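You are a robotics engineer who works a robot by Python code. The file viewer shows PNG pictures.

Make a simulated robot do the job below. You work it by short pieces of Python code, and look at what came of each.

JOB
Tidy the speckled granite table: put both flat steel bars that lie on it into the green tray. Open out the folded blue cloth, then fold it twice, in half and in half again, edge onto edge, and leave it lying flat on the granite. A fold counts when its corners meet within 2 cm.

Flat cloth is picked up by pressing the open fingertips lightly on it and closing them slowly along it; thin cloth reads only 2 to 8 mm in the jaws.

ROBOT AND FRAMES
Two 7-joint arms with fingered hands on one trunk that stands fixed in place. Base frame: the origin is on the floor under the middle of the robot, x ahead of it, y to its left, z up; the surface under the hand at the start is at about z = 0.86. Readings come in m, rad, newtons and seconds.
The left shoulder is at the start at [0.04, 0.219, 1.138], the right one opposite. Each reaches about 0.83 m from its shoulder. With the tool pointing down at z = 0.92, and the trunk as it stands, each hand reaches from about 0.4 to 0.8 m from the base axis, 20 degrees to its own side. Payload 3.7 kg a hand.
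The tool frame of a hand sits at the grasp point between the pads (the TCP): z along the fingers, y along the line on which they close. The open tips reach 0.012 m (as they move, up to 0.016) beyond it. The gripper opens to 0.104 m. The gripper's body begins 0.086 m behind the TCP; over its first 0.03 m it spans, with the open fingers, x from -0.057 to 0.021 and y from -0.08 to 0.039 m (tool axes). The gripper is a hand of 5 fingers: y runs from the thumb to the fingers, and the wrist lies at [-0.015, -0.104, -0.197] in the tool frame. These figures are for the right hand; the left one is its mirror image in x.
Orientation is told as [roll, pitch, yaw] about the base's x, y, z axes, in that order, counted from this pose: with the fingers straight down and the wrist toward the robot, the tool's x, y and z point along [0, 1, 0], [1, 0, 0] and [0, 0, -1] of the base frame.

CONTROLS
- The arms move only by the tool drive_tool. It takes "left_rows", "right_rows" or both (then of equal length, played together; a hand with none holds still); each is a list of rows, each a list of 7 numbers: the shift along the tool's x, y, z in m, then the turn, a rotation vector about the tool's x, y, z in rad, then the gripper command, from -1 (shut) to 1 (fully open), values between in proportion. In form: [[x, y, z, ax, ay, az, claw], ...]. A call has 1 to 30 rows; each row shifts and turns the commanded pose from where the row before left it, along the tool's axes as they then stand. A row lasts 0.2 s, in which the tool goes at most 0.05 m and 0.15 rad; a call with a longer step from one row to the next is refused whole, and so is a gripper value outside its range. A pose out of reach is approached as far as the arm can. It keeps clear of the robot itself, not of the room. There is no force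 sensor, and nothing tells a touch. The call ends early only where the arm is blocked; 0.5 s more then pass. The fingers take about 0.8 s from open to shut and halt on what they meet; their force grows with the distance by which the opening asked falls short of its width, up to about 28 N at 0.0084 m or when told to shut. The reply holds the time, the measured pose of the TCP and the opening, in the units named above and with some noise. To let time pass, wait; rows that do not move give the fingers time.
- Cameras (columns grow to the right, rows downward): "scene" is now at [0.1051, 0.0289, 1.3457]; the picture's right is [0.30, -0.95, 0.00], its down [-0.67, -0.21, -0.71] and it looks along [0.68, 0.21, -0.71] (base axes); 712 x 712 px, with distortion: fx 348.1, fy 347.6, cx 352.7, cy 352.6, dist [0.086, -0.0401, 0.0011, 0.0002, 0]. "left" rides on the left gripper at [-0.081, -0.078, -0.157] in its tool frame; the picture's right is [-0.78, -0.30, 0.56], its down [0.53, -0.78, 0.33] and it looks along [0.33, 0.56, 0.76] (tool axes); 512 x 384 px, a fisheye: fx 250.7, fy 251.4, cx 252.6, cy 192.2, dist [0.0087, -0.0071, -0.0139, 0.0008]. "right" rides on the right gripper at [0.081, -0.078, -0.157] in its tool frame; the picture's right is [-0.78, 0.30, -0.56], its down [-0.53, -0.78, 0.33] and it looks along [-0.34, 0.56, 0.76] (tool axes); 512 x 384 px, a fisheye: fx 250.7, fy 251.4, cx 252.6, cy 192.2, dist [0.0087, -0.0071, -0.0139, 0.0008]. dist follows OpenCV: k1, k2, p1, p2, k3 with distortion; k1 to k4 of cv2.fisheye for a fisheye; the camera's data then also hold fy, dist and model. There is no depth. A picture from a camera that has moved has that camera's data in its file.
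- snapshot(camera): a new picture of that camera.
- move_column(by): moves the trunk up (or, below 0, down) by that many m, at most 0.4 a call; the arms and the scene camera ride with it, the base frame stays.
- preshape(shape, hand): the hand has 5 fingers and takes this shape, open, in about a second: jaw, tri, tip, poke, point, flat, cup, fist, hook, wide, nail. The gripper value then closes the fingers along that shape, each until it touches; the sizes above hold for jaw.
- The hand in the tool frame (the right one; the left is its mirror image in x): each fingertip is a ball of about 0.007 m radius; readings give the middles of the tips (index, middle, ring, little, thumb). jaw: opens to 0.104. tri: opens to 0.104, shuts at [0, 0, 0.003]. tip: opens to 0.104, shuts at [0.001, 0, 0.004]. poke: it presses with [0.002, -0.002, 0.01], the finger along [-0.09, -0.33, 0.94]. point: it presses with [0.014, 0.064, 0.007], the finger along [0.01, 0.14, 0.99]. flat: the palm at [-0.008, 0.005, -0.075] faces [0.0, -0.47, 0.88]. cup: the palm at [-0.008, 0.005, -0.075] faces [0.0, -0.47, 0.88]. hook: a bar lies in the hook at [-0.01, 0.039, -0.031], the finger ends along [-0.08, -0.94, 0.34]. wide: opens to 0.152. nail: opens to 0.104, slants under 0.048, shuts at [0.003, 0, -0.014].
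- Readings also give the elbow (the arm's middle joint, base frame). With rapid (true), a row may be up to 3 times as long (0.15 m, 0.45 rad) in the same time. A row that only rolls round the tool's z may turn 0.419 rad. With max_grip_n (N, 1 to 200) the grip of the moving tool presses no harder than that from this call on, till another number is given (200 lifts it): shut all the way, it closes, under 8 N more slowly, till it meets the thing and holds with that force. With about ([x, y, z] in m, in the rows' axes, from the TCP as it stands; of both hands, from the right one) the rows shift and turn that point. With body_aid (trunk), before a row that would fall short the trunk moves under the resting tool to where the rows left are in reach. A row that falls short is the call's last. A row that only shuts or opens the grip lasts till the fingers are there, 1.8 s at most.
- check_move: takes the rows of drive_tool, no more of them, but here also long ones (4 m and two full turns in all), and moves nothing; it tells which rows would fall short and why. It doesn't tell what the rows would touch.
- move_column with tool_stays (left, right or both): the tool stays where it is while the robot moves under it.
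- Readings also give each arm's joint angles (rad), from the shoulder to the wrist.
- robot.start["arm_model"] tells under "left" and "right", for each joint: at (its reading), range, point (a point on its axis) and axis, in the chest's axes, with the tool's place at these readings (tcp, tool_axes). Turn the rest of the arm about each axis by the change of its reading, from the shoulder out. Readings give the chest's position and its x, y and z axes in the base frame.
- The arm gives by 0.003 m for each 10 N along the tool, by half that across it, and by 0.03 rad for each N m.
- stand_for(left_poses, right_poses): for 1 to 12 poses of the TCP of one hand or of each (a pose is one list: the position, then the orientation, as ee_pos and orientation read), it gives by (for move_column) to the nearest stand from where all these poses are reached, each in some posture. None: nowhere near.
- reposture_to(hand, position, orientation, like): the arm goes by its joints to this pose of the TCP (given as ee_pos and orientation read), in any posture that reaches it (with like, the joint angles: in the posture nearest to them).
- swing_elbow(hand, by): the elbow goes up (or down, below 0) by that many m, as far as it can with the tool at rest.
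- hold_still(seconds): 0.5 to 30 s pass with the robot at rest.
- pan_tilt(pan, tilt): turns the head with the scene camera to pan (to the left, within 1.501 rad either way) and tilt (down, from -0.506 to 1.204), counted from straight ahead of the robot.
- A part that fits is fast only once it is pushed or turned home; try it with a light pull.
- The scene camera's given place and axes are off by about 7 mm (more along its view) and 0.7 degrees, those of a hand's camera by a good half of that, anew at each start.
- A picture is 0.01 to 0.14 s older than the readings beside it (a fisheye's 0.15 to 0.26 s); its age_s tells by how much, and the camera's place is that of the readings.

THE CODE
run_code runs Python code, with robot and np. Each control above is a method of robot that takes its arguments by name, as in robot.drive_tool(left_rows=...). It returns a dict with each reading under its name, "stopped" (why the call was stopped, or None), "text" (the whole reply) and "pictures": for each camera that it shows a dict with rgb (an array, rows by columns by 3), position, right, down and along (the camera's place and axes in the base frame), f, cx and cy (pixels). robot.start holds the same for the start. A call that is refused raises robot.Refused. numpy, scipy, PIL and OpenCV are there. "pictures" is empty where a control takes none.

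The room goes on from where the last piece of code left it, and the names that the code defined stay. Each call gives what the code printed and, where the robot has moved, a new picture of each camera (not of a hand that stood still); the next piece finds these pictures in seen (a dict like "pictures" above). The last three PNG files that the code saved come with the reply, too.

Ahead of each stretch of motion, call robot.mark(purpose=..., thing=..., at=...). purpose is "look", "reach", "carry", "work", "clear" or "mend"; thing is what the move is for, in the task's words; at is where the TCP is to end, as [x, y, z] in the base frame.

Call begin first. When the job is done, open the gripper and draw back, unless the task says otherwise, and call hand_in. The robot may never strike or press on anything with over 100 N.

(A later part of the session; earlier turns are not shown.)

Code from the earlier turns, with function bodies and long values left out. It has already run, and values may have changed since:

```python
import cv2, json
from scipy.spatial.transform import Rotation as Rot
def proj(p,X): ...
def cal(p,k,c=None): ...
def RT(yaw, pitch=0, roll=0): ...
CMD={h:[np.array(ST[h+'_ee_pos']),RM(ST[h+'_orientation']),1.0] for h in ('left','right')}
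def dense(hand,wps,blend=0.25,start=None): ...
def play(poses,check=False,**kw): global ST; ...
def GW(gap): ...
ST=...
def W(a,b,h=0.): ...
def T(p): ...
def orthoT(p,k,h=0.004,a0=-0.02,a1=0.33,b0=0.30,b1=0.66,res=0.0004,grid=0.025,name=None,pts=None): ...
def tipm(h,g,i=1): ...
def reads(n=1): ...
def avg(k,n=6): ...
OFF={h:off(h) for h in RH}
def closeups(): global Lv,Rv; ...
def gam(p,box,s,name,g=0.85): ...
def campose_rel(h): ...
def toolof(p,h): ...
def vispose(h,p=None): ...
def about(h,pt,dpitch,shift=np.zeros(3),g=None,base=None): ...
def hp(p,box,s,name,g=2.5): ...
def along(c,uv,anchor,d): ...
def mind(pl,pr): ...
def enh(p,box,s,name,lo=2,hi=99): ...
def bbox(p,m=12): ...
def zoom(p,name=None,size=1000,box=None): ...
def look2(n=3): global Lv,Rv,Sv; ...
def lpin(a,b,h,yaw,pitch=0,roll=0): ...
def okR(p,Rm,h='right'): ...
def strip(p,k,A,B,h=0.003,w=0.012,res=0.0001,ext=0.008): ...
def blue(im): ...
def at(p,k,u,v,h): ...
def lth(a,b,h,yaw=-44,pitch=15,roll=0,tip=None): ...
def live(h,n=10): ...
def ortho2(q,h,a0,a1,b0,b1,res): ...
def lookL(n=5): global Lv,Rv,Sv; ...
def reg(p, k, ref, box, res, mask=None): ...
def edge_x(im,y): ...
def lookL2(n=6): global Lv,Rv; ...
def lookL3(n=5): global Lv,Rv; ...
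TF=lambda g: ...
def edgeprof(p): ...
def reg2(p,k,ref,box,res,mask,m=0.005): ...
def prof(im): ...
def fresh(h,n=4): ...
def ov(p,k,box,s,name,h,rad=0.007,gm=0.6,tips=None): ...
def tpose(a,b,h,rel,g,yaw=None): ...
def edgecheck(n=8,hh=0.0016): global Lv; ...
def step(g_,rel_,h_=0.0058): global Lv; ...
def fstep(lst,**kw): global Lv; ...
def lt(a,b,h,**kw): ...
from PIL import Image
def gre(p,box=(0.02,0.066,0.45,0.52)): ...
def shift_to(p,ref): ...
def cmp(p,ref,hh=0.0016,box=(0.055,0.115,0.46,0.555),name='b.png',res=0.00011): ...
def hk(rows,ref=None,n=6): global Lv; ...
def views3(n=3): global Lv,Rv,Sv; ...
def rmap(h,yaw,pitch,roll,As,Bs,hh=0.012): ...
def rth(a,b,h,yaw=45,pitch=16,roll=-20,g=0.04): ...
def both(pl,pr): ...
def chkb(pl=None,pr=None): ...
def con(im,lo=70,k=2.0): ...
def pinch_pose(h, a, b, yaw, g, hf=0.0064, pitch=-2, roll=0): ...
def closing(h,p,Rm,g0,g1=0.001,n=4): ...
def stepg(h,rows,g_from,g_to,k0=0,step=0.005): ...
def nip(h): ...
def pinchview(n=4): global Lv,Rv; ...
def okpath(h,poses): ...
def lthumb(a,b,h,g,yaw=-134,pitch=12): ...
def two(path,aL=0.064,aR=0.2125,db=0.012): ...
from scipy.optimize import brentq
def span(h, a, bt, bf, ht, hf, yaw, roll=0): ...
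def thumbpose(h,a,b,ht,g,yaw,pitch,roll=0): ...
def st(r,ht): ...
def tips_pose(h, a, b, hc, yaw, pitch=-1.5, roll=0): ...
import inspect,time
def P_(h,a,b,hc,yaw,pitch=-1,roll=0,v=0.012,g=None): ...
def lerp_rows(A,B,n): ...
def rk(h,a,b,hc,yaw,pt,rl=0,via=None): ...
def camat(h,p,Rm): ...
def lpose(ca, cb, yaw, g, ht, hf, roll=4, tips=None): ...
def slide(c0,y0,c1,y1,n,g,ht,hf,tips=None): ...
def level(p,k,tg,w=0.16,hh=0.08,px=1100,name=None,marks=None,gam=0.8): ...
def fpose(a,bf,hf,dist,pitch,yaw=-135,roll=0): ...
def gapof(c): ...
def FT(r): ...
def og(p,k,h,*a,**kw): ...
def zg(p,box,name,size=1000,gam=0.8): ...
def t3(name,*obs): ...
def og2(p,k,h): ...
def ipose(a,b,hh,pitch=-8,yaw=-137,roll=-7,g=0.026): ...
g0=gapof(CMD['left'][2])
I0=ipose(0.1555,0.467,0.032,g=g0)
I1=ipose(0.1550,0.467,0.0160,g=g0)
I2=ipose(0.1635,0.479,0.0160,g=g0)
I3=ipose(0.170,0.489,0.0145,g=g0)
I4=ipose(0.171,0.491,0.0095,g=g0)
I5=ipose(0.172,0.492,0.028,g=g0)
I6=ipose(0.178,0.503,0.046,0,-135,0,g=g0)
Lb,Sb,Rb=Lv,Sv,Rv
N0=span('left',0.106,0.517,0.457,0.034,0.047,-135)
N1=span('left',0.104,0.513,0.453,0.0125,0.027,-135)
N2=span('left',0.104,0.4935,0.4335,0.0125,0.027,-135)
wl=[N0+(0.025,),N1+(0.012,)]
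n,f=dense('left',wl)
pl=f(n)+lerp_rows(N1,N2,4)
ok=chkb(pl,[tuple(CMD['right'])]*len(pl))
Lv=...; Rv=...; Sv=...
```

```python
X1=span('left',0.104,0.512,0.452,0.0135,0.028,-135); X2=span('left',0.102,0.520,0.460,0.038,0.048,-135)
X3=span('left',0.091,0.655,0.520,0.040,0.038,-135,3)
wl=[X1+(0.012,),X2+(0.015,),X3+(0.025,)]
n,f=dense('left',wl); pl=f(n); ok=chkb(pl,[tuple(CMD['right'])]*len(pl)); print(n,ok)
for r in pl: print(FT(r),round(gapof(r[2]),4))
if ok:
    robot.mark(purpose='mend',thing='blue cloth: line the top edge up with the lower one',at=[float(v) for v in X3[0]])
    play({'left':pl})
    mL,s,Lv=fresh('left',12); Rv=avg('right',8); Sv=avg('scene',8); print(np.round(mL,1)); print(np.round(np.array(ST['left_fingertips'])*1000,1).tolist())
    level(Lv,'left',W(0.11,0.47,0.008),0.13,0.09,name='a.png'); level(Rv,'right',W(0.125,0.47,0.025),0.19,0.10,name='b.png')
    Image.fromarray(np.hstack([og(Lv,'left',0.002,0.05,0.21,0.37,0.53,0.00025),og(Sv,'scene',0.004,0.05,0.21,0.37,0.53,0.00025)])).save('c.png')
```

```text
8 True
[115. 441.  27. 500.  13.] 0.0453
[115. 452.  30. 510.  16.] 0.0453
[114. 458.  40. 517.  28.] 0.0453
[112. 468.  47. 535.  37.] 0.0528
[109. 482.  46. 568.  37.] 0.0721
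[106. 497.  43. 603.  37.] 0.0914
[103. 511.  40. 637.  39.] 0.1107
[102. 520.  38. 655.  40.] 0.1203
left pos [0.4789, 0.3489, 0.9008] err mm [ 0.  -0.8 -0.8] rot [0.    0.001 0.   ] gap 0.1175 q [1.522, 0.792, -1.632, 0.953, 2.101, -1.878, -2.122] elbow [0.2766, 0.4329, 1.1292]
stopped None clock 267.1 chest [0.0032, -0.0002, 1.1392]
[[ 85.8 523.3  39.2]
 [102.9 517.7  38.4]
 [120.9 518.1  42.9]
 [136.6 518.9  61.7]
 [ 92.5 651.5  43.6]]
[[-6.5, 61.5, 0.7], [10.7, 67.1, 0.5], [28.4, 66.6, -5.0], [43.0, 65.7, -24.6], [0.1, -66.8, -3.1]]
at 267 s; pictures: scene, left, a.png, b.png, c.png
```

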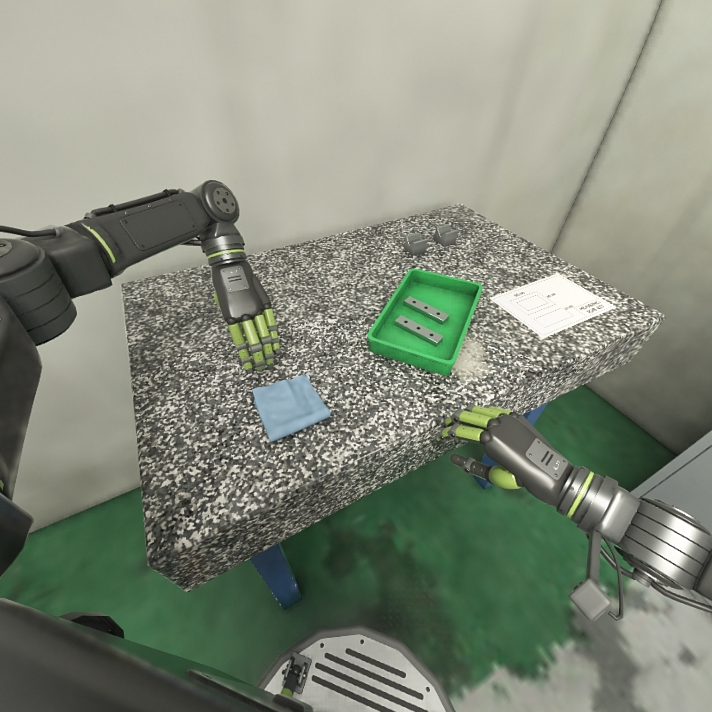

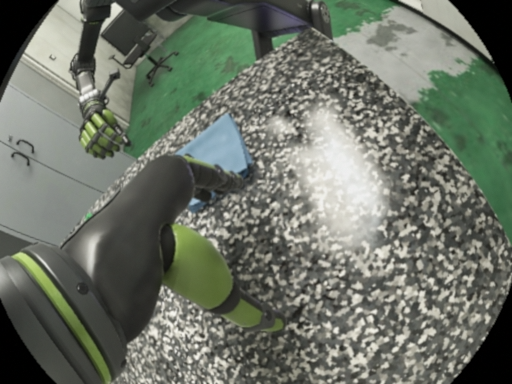

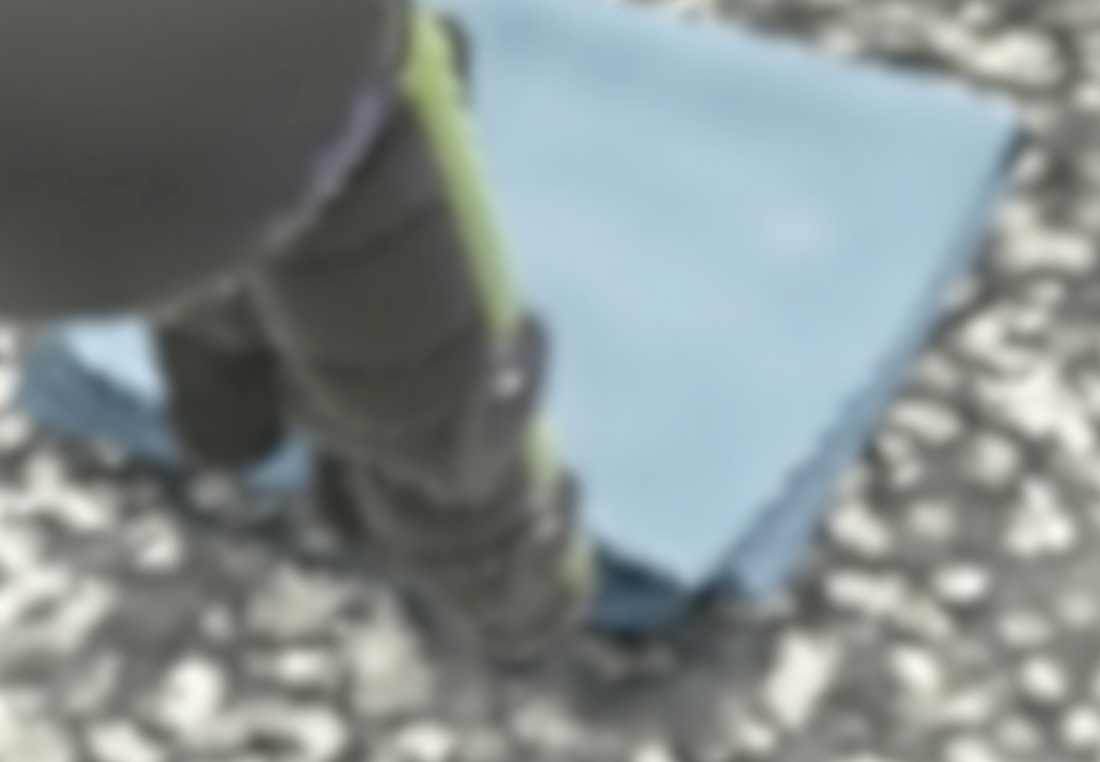

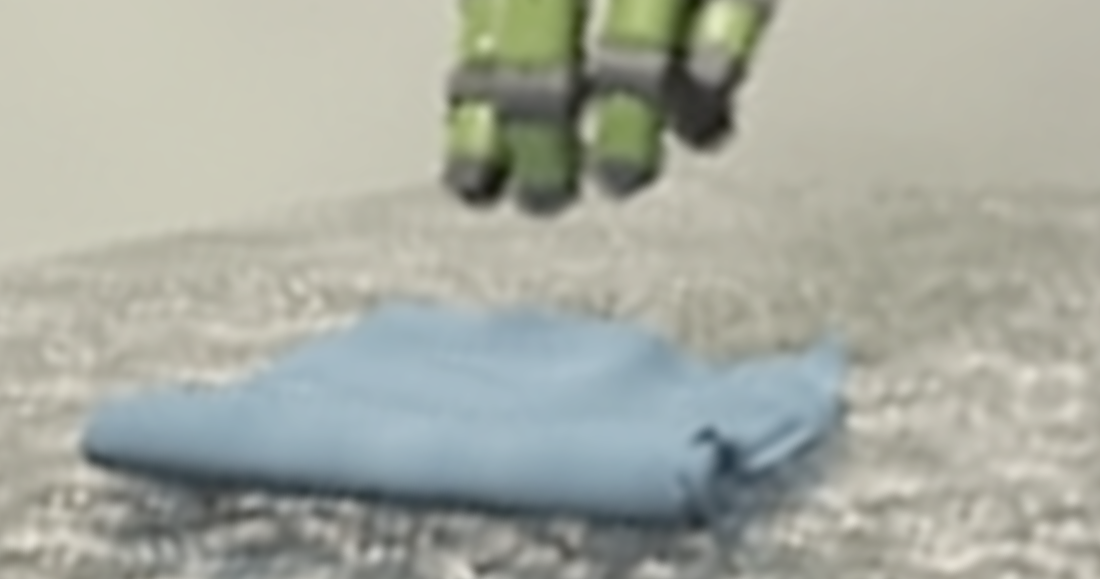

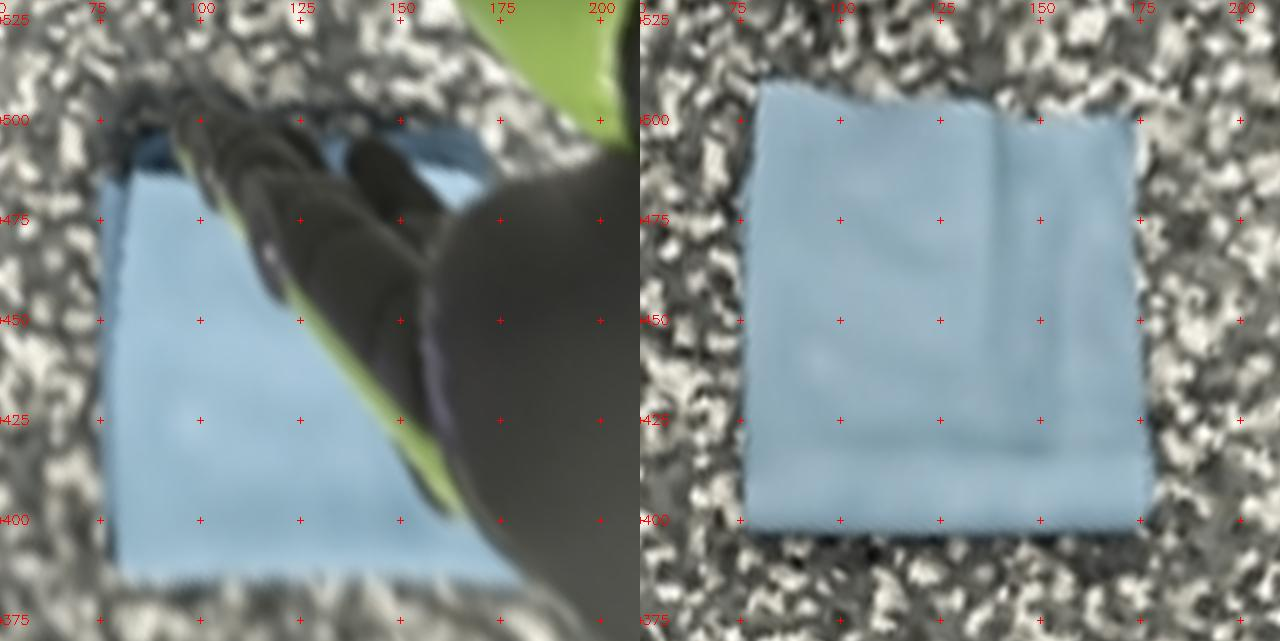

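```python
TW=np.array(ST['left_fingertips']); gw=CMD['left'][2]
def mpose(a,b,hm,ht,roll=8,yaw=-135):
    pt=brentq(lambda p:(RT(yaw,p,roll)@(TW[4]-TW[1]))[2]-(ht-hm),-40,40); Rm=RT(yaw,pt,roll)
    return (W(a,b,hm)-Rm@TW[1]-OFF['left'],Rm,gw)
M1=mpose(0.101,0.515,0.0095,0.014); M2=mpose(0.101,0.4925,0.0095,0.014)
pl=lerp_rows(CMD['left'],M1,3)+lerp_rows(M1,M2,5); ok=chkb(pl,[tuple(CMD['right'])]*len(pl)); print(ok,np.round([T(M2[0]+OFF['left']+M2[1]@t)*1000 for t in TW]))
Lb,Sb,Rb=Lv,Sv,Rv
if ok:
    robot.mark(purpose='work',thing='blue cloth: line the top edge up with the lower one',at=[float(v) for v in M2[0]])
    play({'left':pl})
    mL,s,Lv=fresh('left',12); Rv=avg('right',8); Sv=avg('scene',8); print(np.round(mL,1))
    level(Lv,'left',W(0.10,0.47,0.008),0.11,0.08,name='a.png'); Image.fromarray(np.vstack([level(Rb,'right',W(0.125,0.44,0.015),0.17,0.06),level(Rv,'right',W(0.125,0.44,0.015),0.17,0.06)])).save('b.png')
    Image.fromarray(np.hstack([og(Lv,'left',0.002,0.05,0.21,0.37,0.53,0.00025),og(Sv,'scene',0.004,0.05,0.21,0.37,0.53,0.00025)])).save('c.png')
```

```text
True [[ 84. 498.  12.]
 [101. 492.   9.]
 [119. 493.  12.]
 [136. 494.  30.]
 [ 91. 626.  14.]]
left pos [0.461, 0.3316, 0.8716] err mm [2.2 1.1 1.2] rot [ 0.006 -0.001 -0.003] gap 0.1168 q [1.464, 0.782, -1.641, 1.037, 2.077, -1.841, -2.025] elbow [0.2784, 0.4268, 1.112]
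stopped None clock 269.2 chest [0.0032, -0.0003, 1.1392]
[[ 85.6 496.7   9.6]
 [102.1 492.5   9.2]
 [120.4 493.3  11.1]
 [137.7 494.2  28.4]
 [ 92.5 626.8  13.5]]
at 269 s; pictures: scene, left, a.png, b.png, c.png
```

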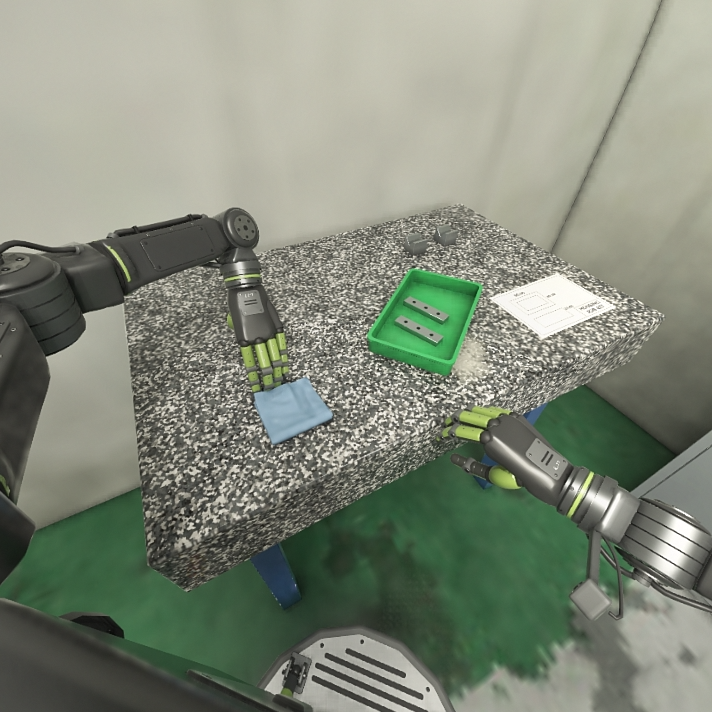

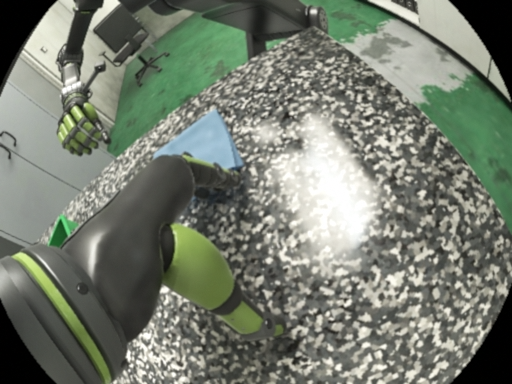

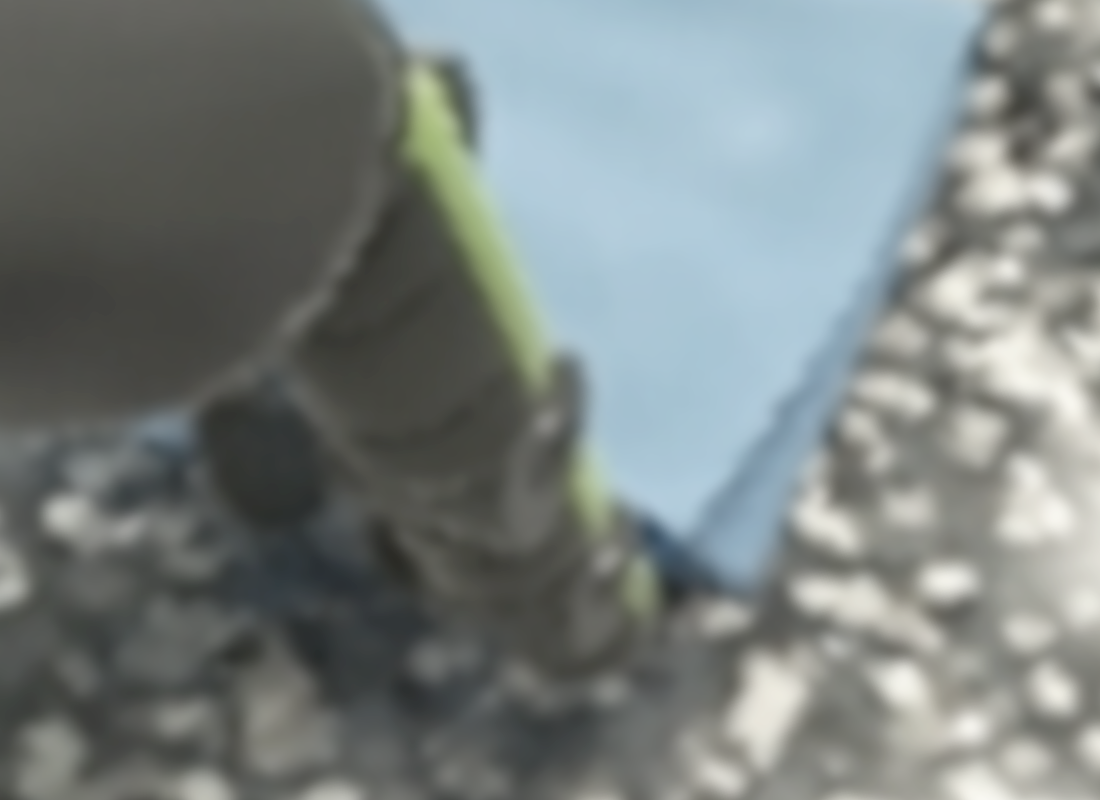

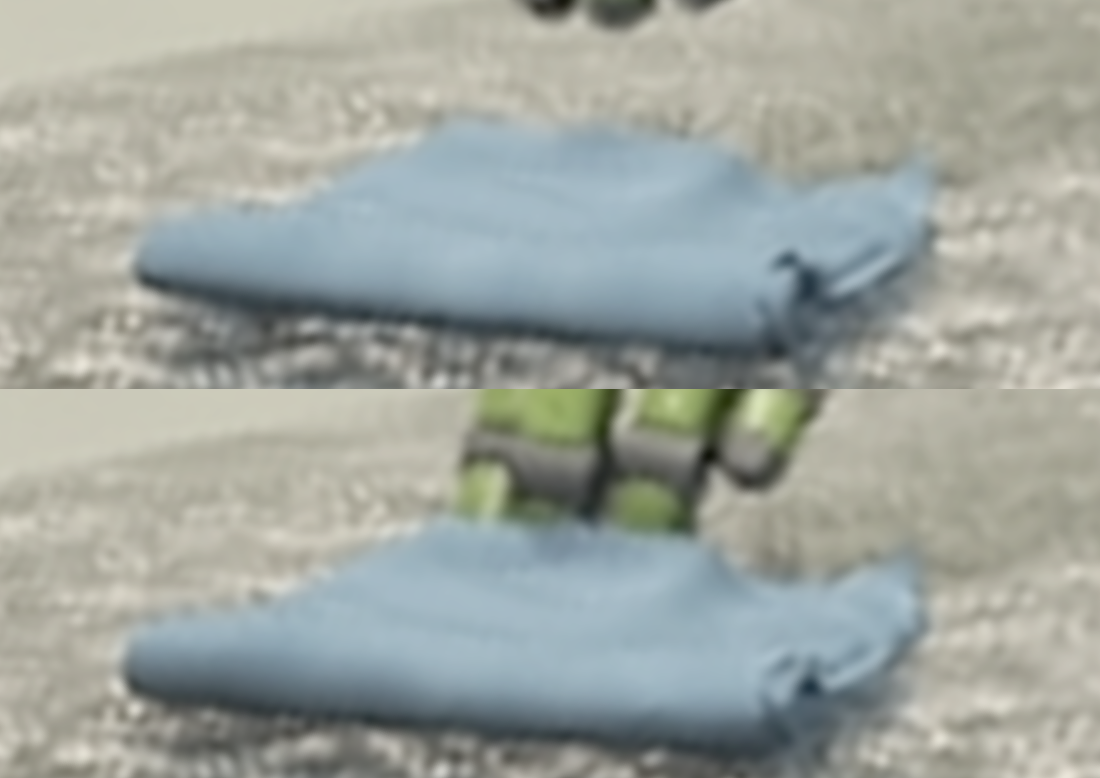

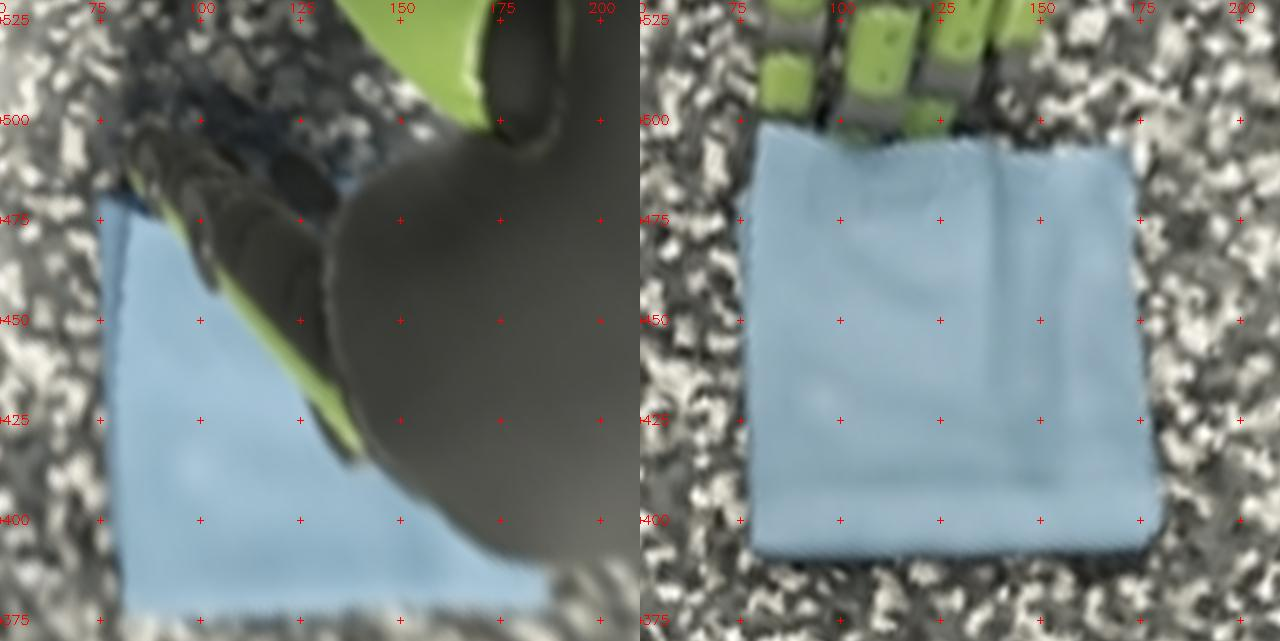

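```python
M3=mpose(0.101,0.506,0.012,0.016); M4=mpose(0.125,0.515,0.045,0.045,4)
E2=span('left',0.180,0.600,0.520,0.045,0.050,-135,0)
wl=[M3+(0.01,),M4+(0.02,),E2+(0.025,)]
n,f=dense('left',wl); pl=f(n); ok=chkb(pl,[tuple(CMD['right'])]*len(pl)); print(n,ok)
for r in pl: print(FT(r),round(gapof(r[2]),4))
q=camat('left',*E2[:2]); print(T(q['position']),proj(q,[W(0.17,0.487,0.008),W(0.08,0.49,0.01),W(0.17,0.395,0.005)]).round())
```

```text
8 True
[101. 496.   7. 632.   9.] 0.1203
[103. 504.  11. 639.  12.] 0.1203
[111. 509.  22. 644.  22.] 0.1203
[123. 512.  36. 647.  34.] 0.1203
[140. 515.  43. 639.  40.] 0.1085
[161. 517.  46. 623.  42.] 0.0907
[180. 520.  49. 607.  44.] 0.0729
[191. 520.  50. 600.  45.] 0.0653
[0.0992 0.6487 0.2005] [[267. 185.]
 [341. 136.]
 [248. 134.]]
at 269 s; pictures: scene
```

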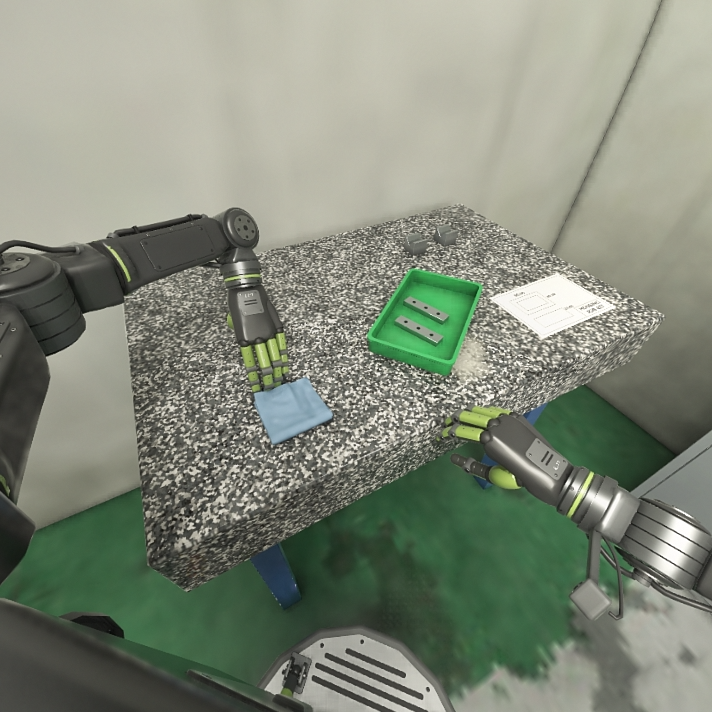

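```python
E2=mpose(0.196,0.510,0.045,0.040,0)
wl=[M3+(0.01,),M4+(0.02,),E2+(0.025,)]
n,f=dense('left',wl); pl=f(n); ok=chkb(pl,[tuple(CMD['right'])]*len(pl)); print(n,ok)
q=camat('left',*E2[:2]); print(T(q['position']),proj(q,[W(0.17,0.485,0.008),W(0.08,0.485,0.01),W(0.17,0.395,0.005)]).round())
if ok:
    robot.mark(purpose='clear',thing='blue cloth',at=[float(v) for v in E2[0]])
    play({'left':pl})
    mL,s,Lv=fresh('left',20); Rv=avg('right',12); Sv=avg('scene',12)
    level(Lv,'left',W(0.125,0.47,0.008),0.13,0.08,name='a.png'); level(Rv,'right',W(0.13,0.44,0.012),0.17,0.06,name='b.png'); zg(Sv,(245,365,340,450),'c.png',1000)
```

```text
8 True
[0.1045 0.6634 0.1921] [[261. 164.]
 [331. 113.]
 [242. 119.]]
left pos [0.5387, 0.2752, 0.9018] err mm [ 0.6 -0.6  1.4] rot [-0.001  0.001 -0.004] gap 0.1168 q [1.489, 0.405, -1.553, 0.401, 2.079, -1.988, -2.269] elbow [0.3384, 0.3252, 1.1167]
stopped None clock 271.4 chest [0.0035, -0.0007, 1.1392]
at 271 s; pictures: scene, left, a.png, b.png, c.png
```

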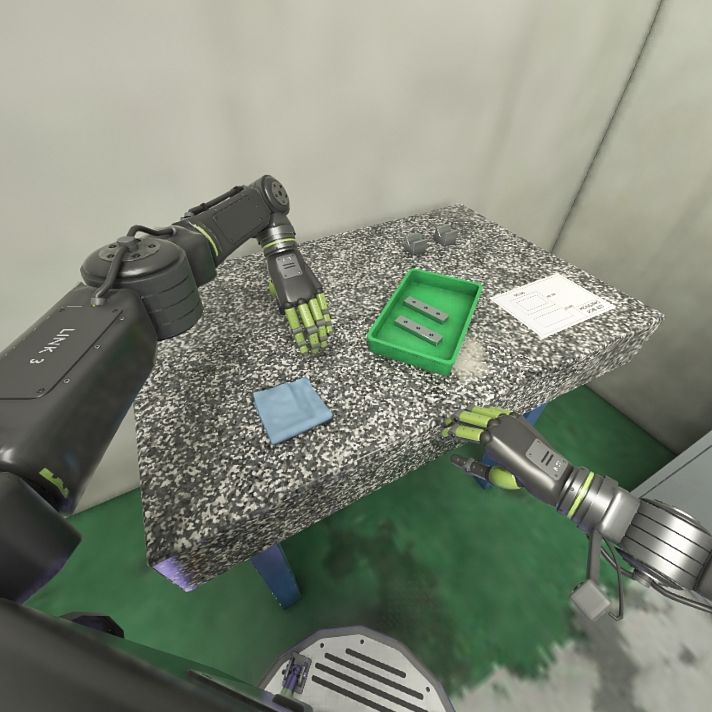

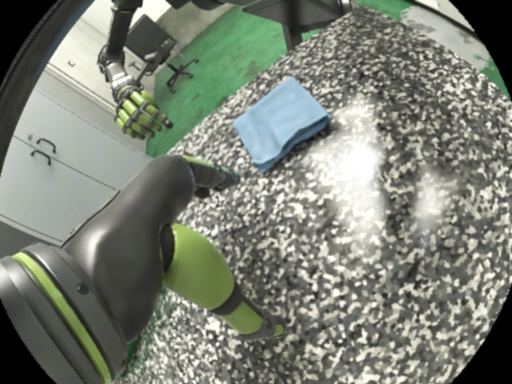

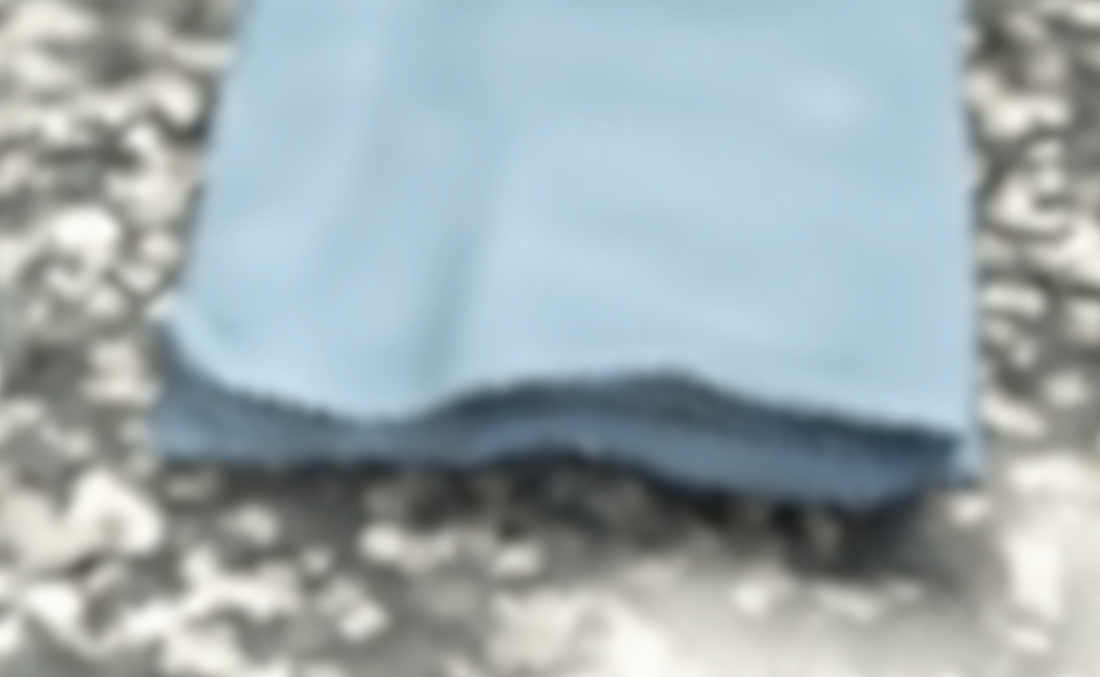

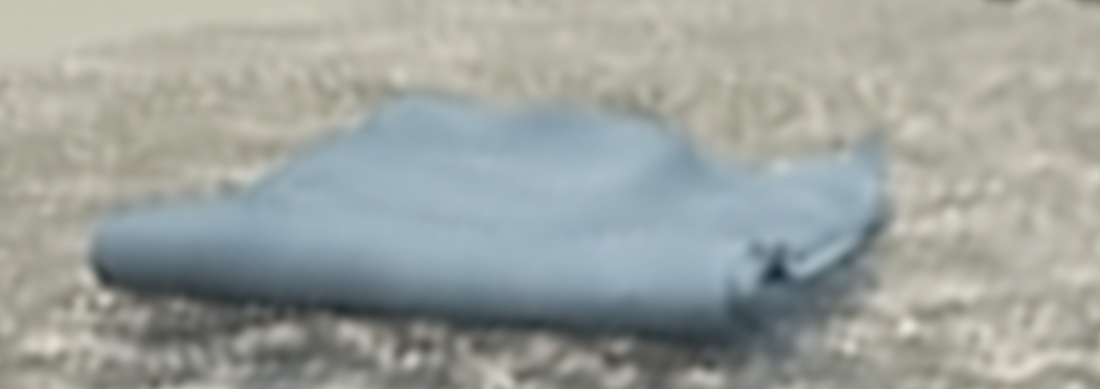

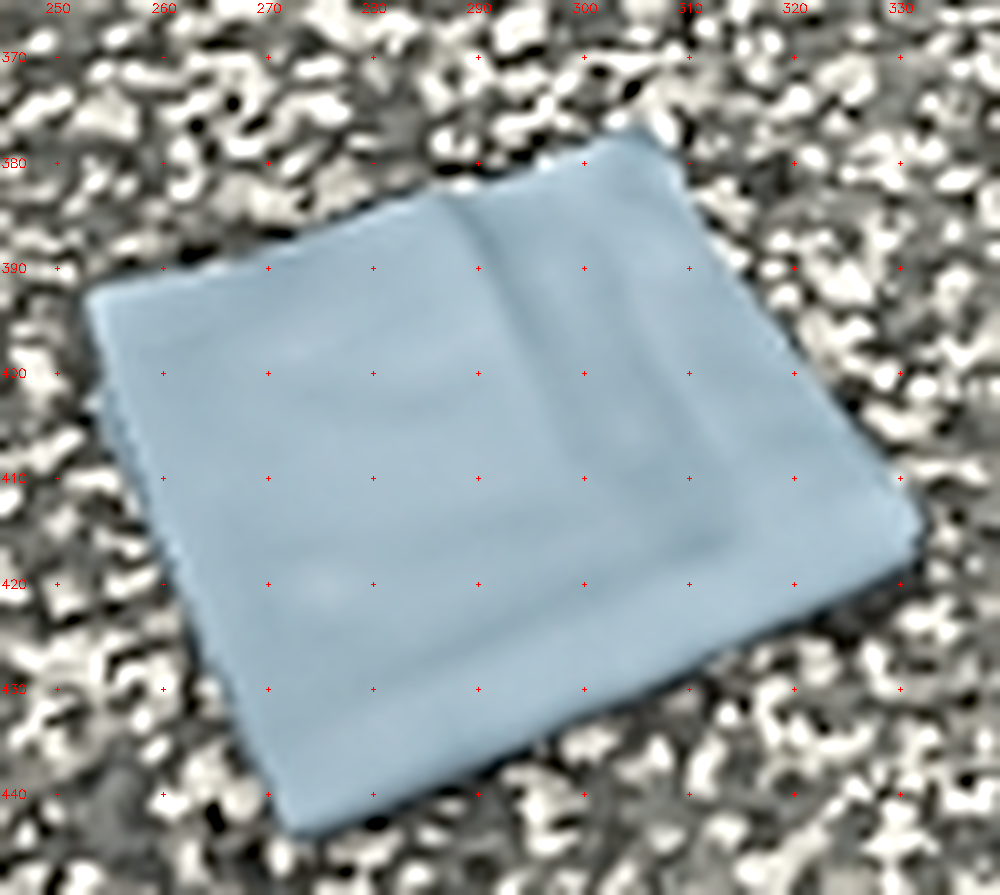

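```python
qL,qR,qS=cal(Lv,'left'),cal(Rv,'right'),cal(Sv,'scene')
zg(Lv,(240,140,290,185),'a.png',900,0.9); zg(Lv,(305,100,345,140),'b.png',800,0.9); zg(Rv,(145,112,205,172),'c.png',900,0.9)
```

```text
at 271 s; pictures: a.png, b.png, c.png
```

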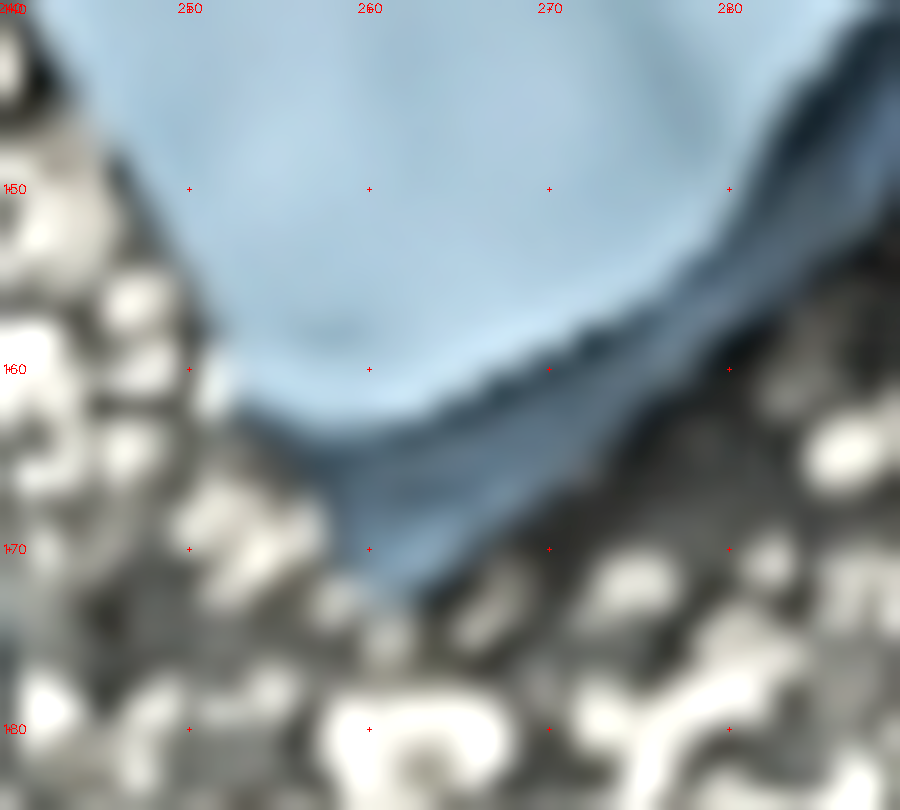

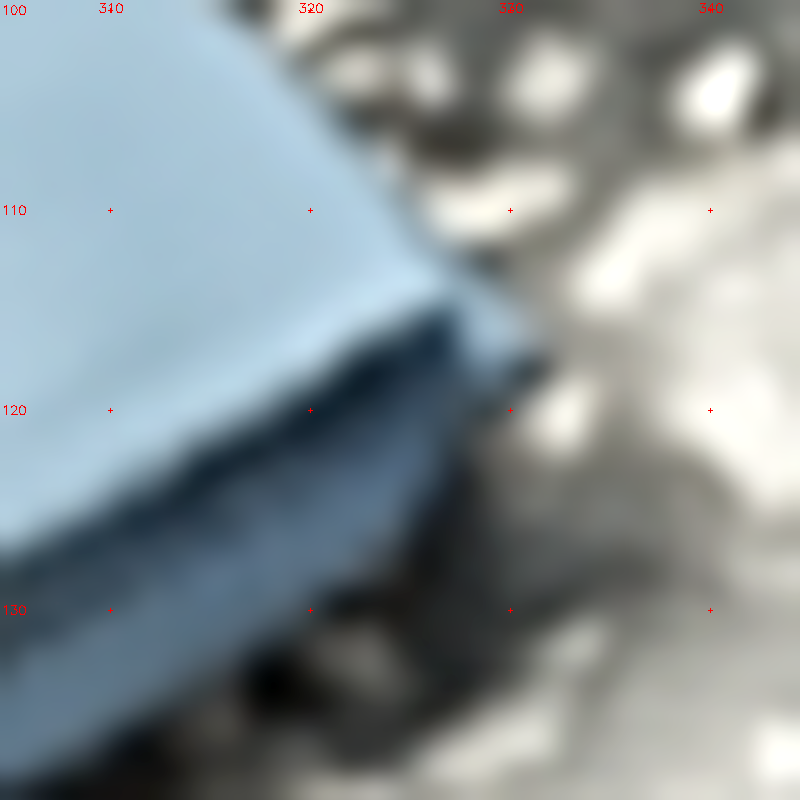

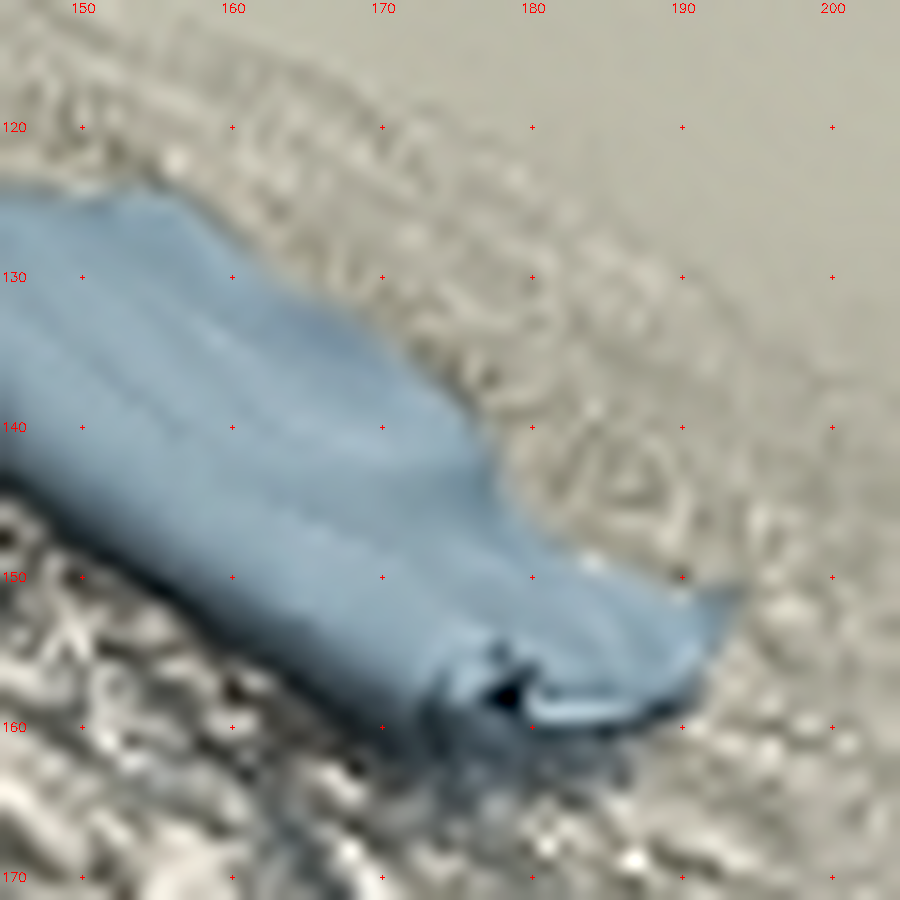

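```python
t3('V LS',(qL,(256,162.5)),(qS,(305,376.5)))
t3('V LR',(qL,(256,162.5)),(qR,(194,150.5)))
t3('V SR',(qS,(305,376.5)),(qR,(194,150.5)))
t3('NR LR',(qL,(261,173.5)),(qR,(191,158.5)))
t3('NR LS',(qL,(261,173.5)),(qS,(308.5,380.5)))
t3('topclosed LS',(qL,(327.5,114)),(qS,(252.5,392.5)))
t3('topclosed LR',(qL,(327.5,114)),(qR,(154,123.5)))
t3('topclosed SR',(qS,(252.5,392.5)),(qR,(154,123.5)))
t3('lowclosed LS',(qL,(331.5,117)),(qS,(253,403)))
# history of the tip in the right camera (it has not moved)
Image.fromarray(np.hstack([zoom(Rb,None,500,(175,135,205,165)),zoom(Rv,None,500,(175,135,205,165))])).save('a.png')
```

```text
V LS [166.8 483.4  15.3] [[-1.4, 0.7], [-0.8, 0.5]]
V LR [166.4 486.7  17.8] [[-1.5, 1.5], [-1.2, -0.6]]
V SR [168.9 482.3  18.1] [[0.4, -0.5], [-0.7, -0.0]]
NR LR [169.8 489.7   3.2] [[-0.6, 0.6], [-0.4, -0.2]]
NR LS [172.4 485.5  -0.9] [[-1.5, 0.8], [-0.9, 0.6]]
topclosed LS [ 78.  489.3  18. ] [[-0.7, 0.4], [-0.5, 0.1]]
topclosed LR [ 77.  489.1  17.9] [[0.1, -0.1], [0.0, 0.1]]
topclosed SR [ 78.1 488.1  18.5] [[-0.2, 0.4], [0.4, 0.0]]
lowclosed LS [ 74.  480.8   2.3] [[-0.0, 0.0], [-0.0, 0.0]]
at 271 s; pictures: a.png
```

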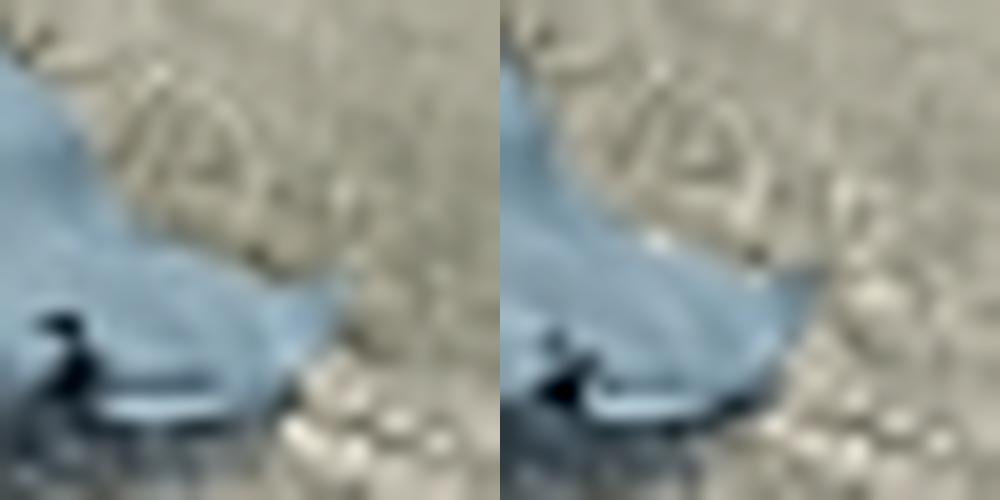

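```python
def xpose(a,b,hi,ht,roll,yaw=-135):
    pt=brentq(lambda p:(RT(yaw,p,roll)@(TW[4]-TW[0]))[2]-(ht-hi),-40,40); Rm=RT(yaw,pt,roll)
    return (W(a,b,hi)-Rm@TW[0]-OFF['left'],Rm,gw)
J0=xpose(0.160,0.474,0.034,0.042,-5); J1=xpose(0.159,0.473,0.019,0.029,-6); J2=xpose(0.165,0.482,0.0145,0.025,-6); J3=xpose(0.1655,0.483,0.0080,0.019,-6); J4=xpose(0.1655,0.483,0.034,0.042,-4)
K0=xpose(0.085,0.480,0.036,0.044,1); K1=xpose(0.085,0.480,0.019,0.028,1); K2=xpose(0.085,0.479,0.0085,0.018,1); K3=xpose(0.085,0.479,0.034,0.040,1)
pa=lerp_rows(CMD['left'],J0,3)+lerp_rows(J0,J1,2)+lerp_rows(J1,J2,2)+[J3]*9+lerp_rows(J3,J4,2)
pb=lerp_rows(J4,K0,4)+lerp_rows(K0,K1,1)+lerp_rows(K1,K2,2)+[K2]*7+lerp_rows(K2,K3,2)
E3=mpose(0.196,0.505,0.048,0.045,0); pc=lerp_rows(K3,E3,4)
pl=pa+pb+pc; ok=chkb(pl,[tuple(CMD['right'])]*len(pl)); print(len(pl),ok)
for Pq in (J1,J3,K2): print(np.round([T(Pq[0]+OFF['left']+Pq[1]@t)*1000 for t in TW]).tolist())
Lb,Sb,Rb=Lv,Sv,Rv
if ok:
    robot.mark(purpose='work',thing='blue cloth: press the loose corner flat',at=[float(v) for v in J3[0]])
    play({'left':pa})
    time.sleep(0.4); R1v=avg('right',8)
    Image.fromarray(np.vstack([level(Rb,'right',W(0.13,0.44,0.015),0.17,0.06),level(R1v,'right',W(0.13,0.44,0.015),0.17,0.06)])).save('b.png')
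```

```text
38 True
[[159.0, 473.0, 19.0], [176.0, 467.0, 21.0], [193.0, 468.0, 28.0], [206.0, 467.0, 49.0], [165.0, 601.0, 29.0]]
[[166.0, 483.0, 8.0], [183.0, 477.0, 10.0], [200.0, 477.0, 17.0], [212.0, 477.0, 38.0], [172.0, 611.0, 19.0]]
[[85.0, 479.0, 8.0], [102.0, 473.0, 8.0], [120.0, 474.0, 13.0], [135.0, 474.0, 33.0], [92.0, 607.0, 18.0]]
left pos [0.5055, 0.2635, 0.8974] err mm [-0.2  1.3  1.3] rot [ 0.005 -0.006 -0.004] gap 0.1213 q [1.515, 0.716, -1.592, 1.066, 2.14, -1.703, -2.018] elbow [0.2914, 0.4101, 1.1205]
stopped None clock 275.5 chest [0.0027, -0.001, 1.1371]
at 276 s; pictures: scene, left, b.png
```

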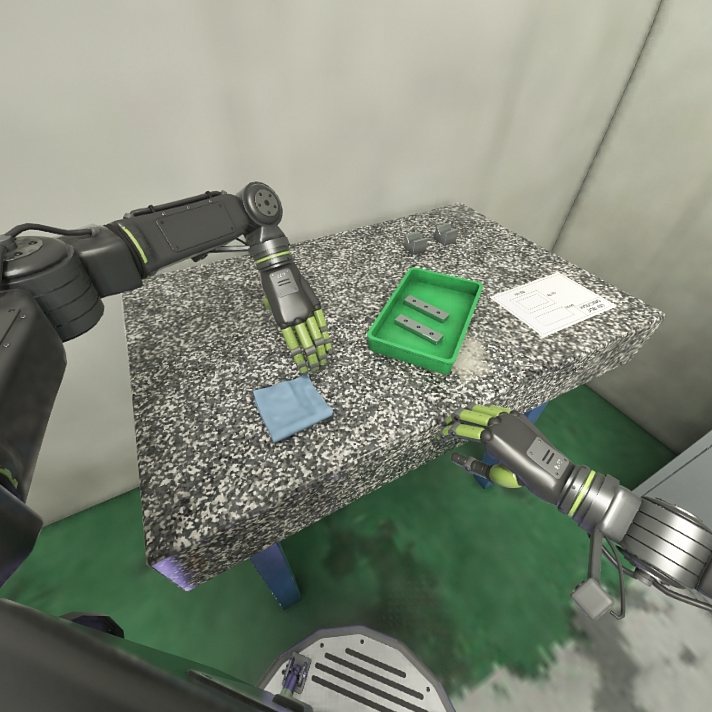

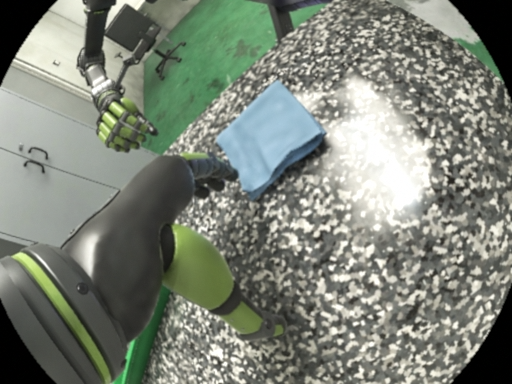

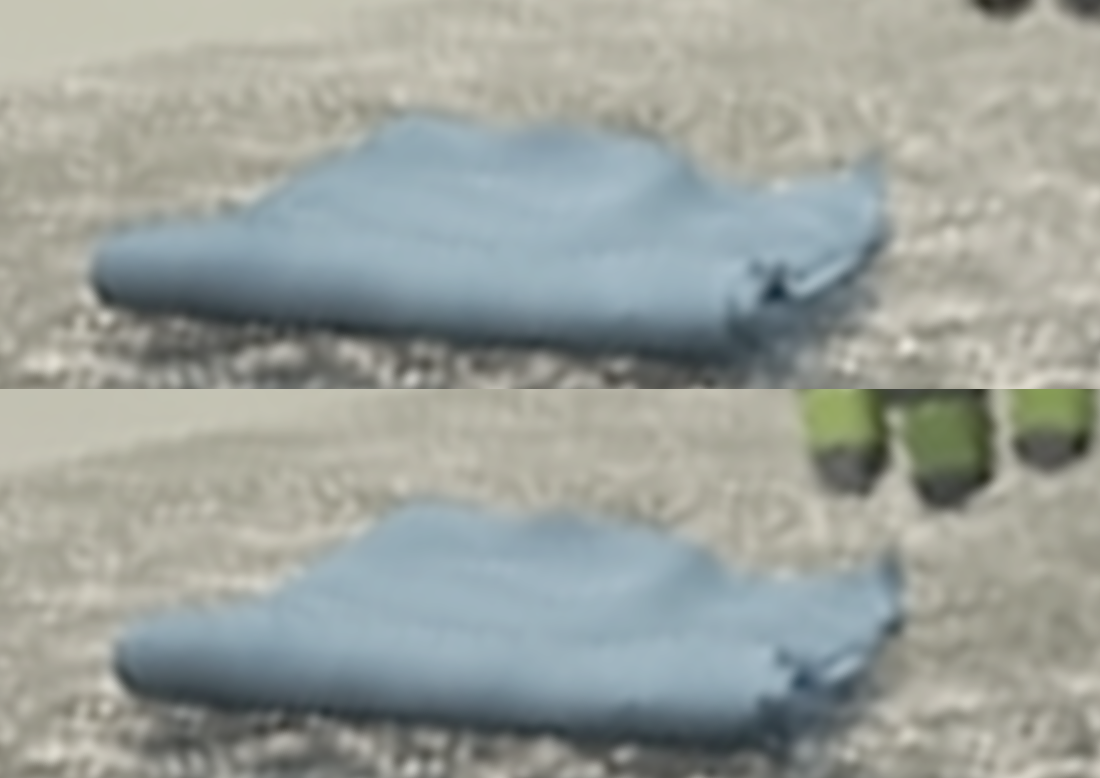

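```python
mL,s,Lv=fresh('left',20); Rv=avg('right',16); Sv=avg('scene',16); print(np.round(mL,1))
def reg(pA,kA,pB,kB,a0,a1,b0,b1,res=0.0004):
    A=cv2.cvtColor(orthoT(pA,kA,0.0,a0,a1,b0,b1,res,grid=None),cv2.COLOR_RGB2GRAY).astype(np.float32); B=cv2.cvtColor(orthoT(pB,kB,0.0,a0,a1,b0,b1,res,grid=None),cv2.COLOR_RGB2GRAY).astype(np.float32)
    f=lambda x: cv2.GaussianBlur(x,(0,0),2)-cv2.GaussianBlur(x,(0,0),15); A,B=f(A),f(B); m=20
    c=cv2.matchTemplate(B,A[m:-m,m:-m],cv2.TM_CCOEFF_NORMED); j,i=np.unravel_index(c.argmax(),c.shape)
    return (i-m)*res*1000,-(j-m)*res*1000,round(float(c.max()),2)   # where B shows what A shows, minus A
print('scene-left',reg(Lv,'left',Sv,'scene',0.11,0.17,0.50,0.55),reg(Lv,'left',Sv,'scene',0.02,0.07,0.40,0.47))
qL,qR,qS=cal(Lv,'left'),cal(Rv,'right'),cal(Sv,'scene')
zg(Lv,(230,115,335,205),'a.png',1100,0.9); zg(Sv,(245,365,340,450),'b.png',1000); zg(Rv,(145,112,210,172),'c.png',900,0.9)
print(proj(qR,[W(*(mL[0]/1000)),W(*(mL[0]/1000-[0,0,0.007]))]))
```

```text
[[165.  477.6  37.2]
 [181.5 475.7  36.3]
 [199.  476.2  42. ]
 [212.2 476.3  62.6]
 [171.8 609.9  43.2]]
scene-left (np.float64(-0.4), np.float64(2.4000000000000004), 0.97) (np.float64(0.4), np.float64(3.6000000000000005), 0.92)
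[[196.5061 139.1872]
 [194.2688 142.8258]]
at 276 s; pictures: a.png, b.png, c.png
```

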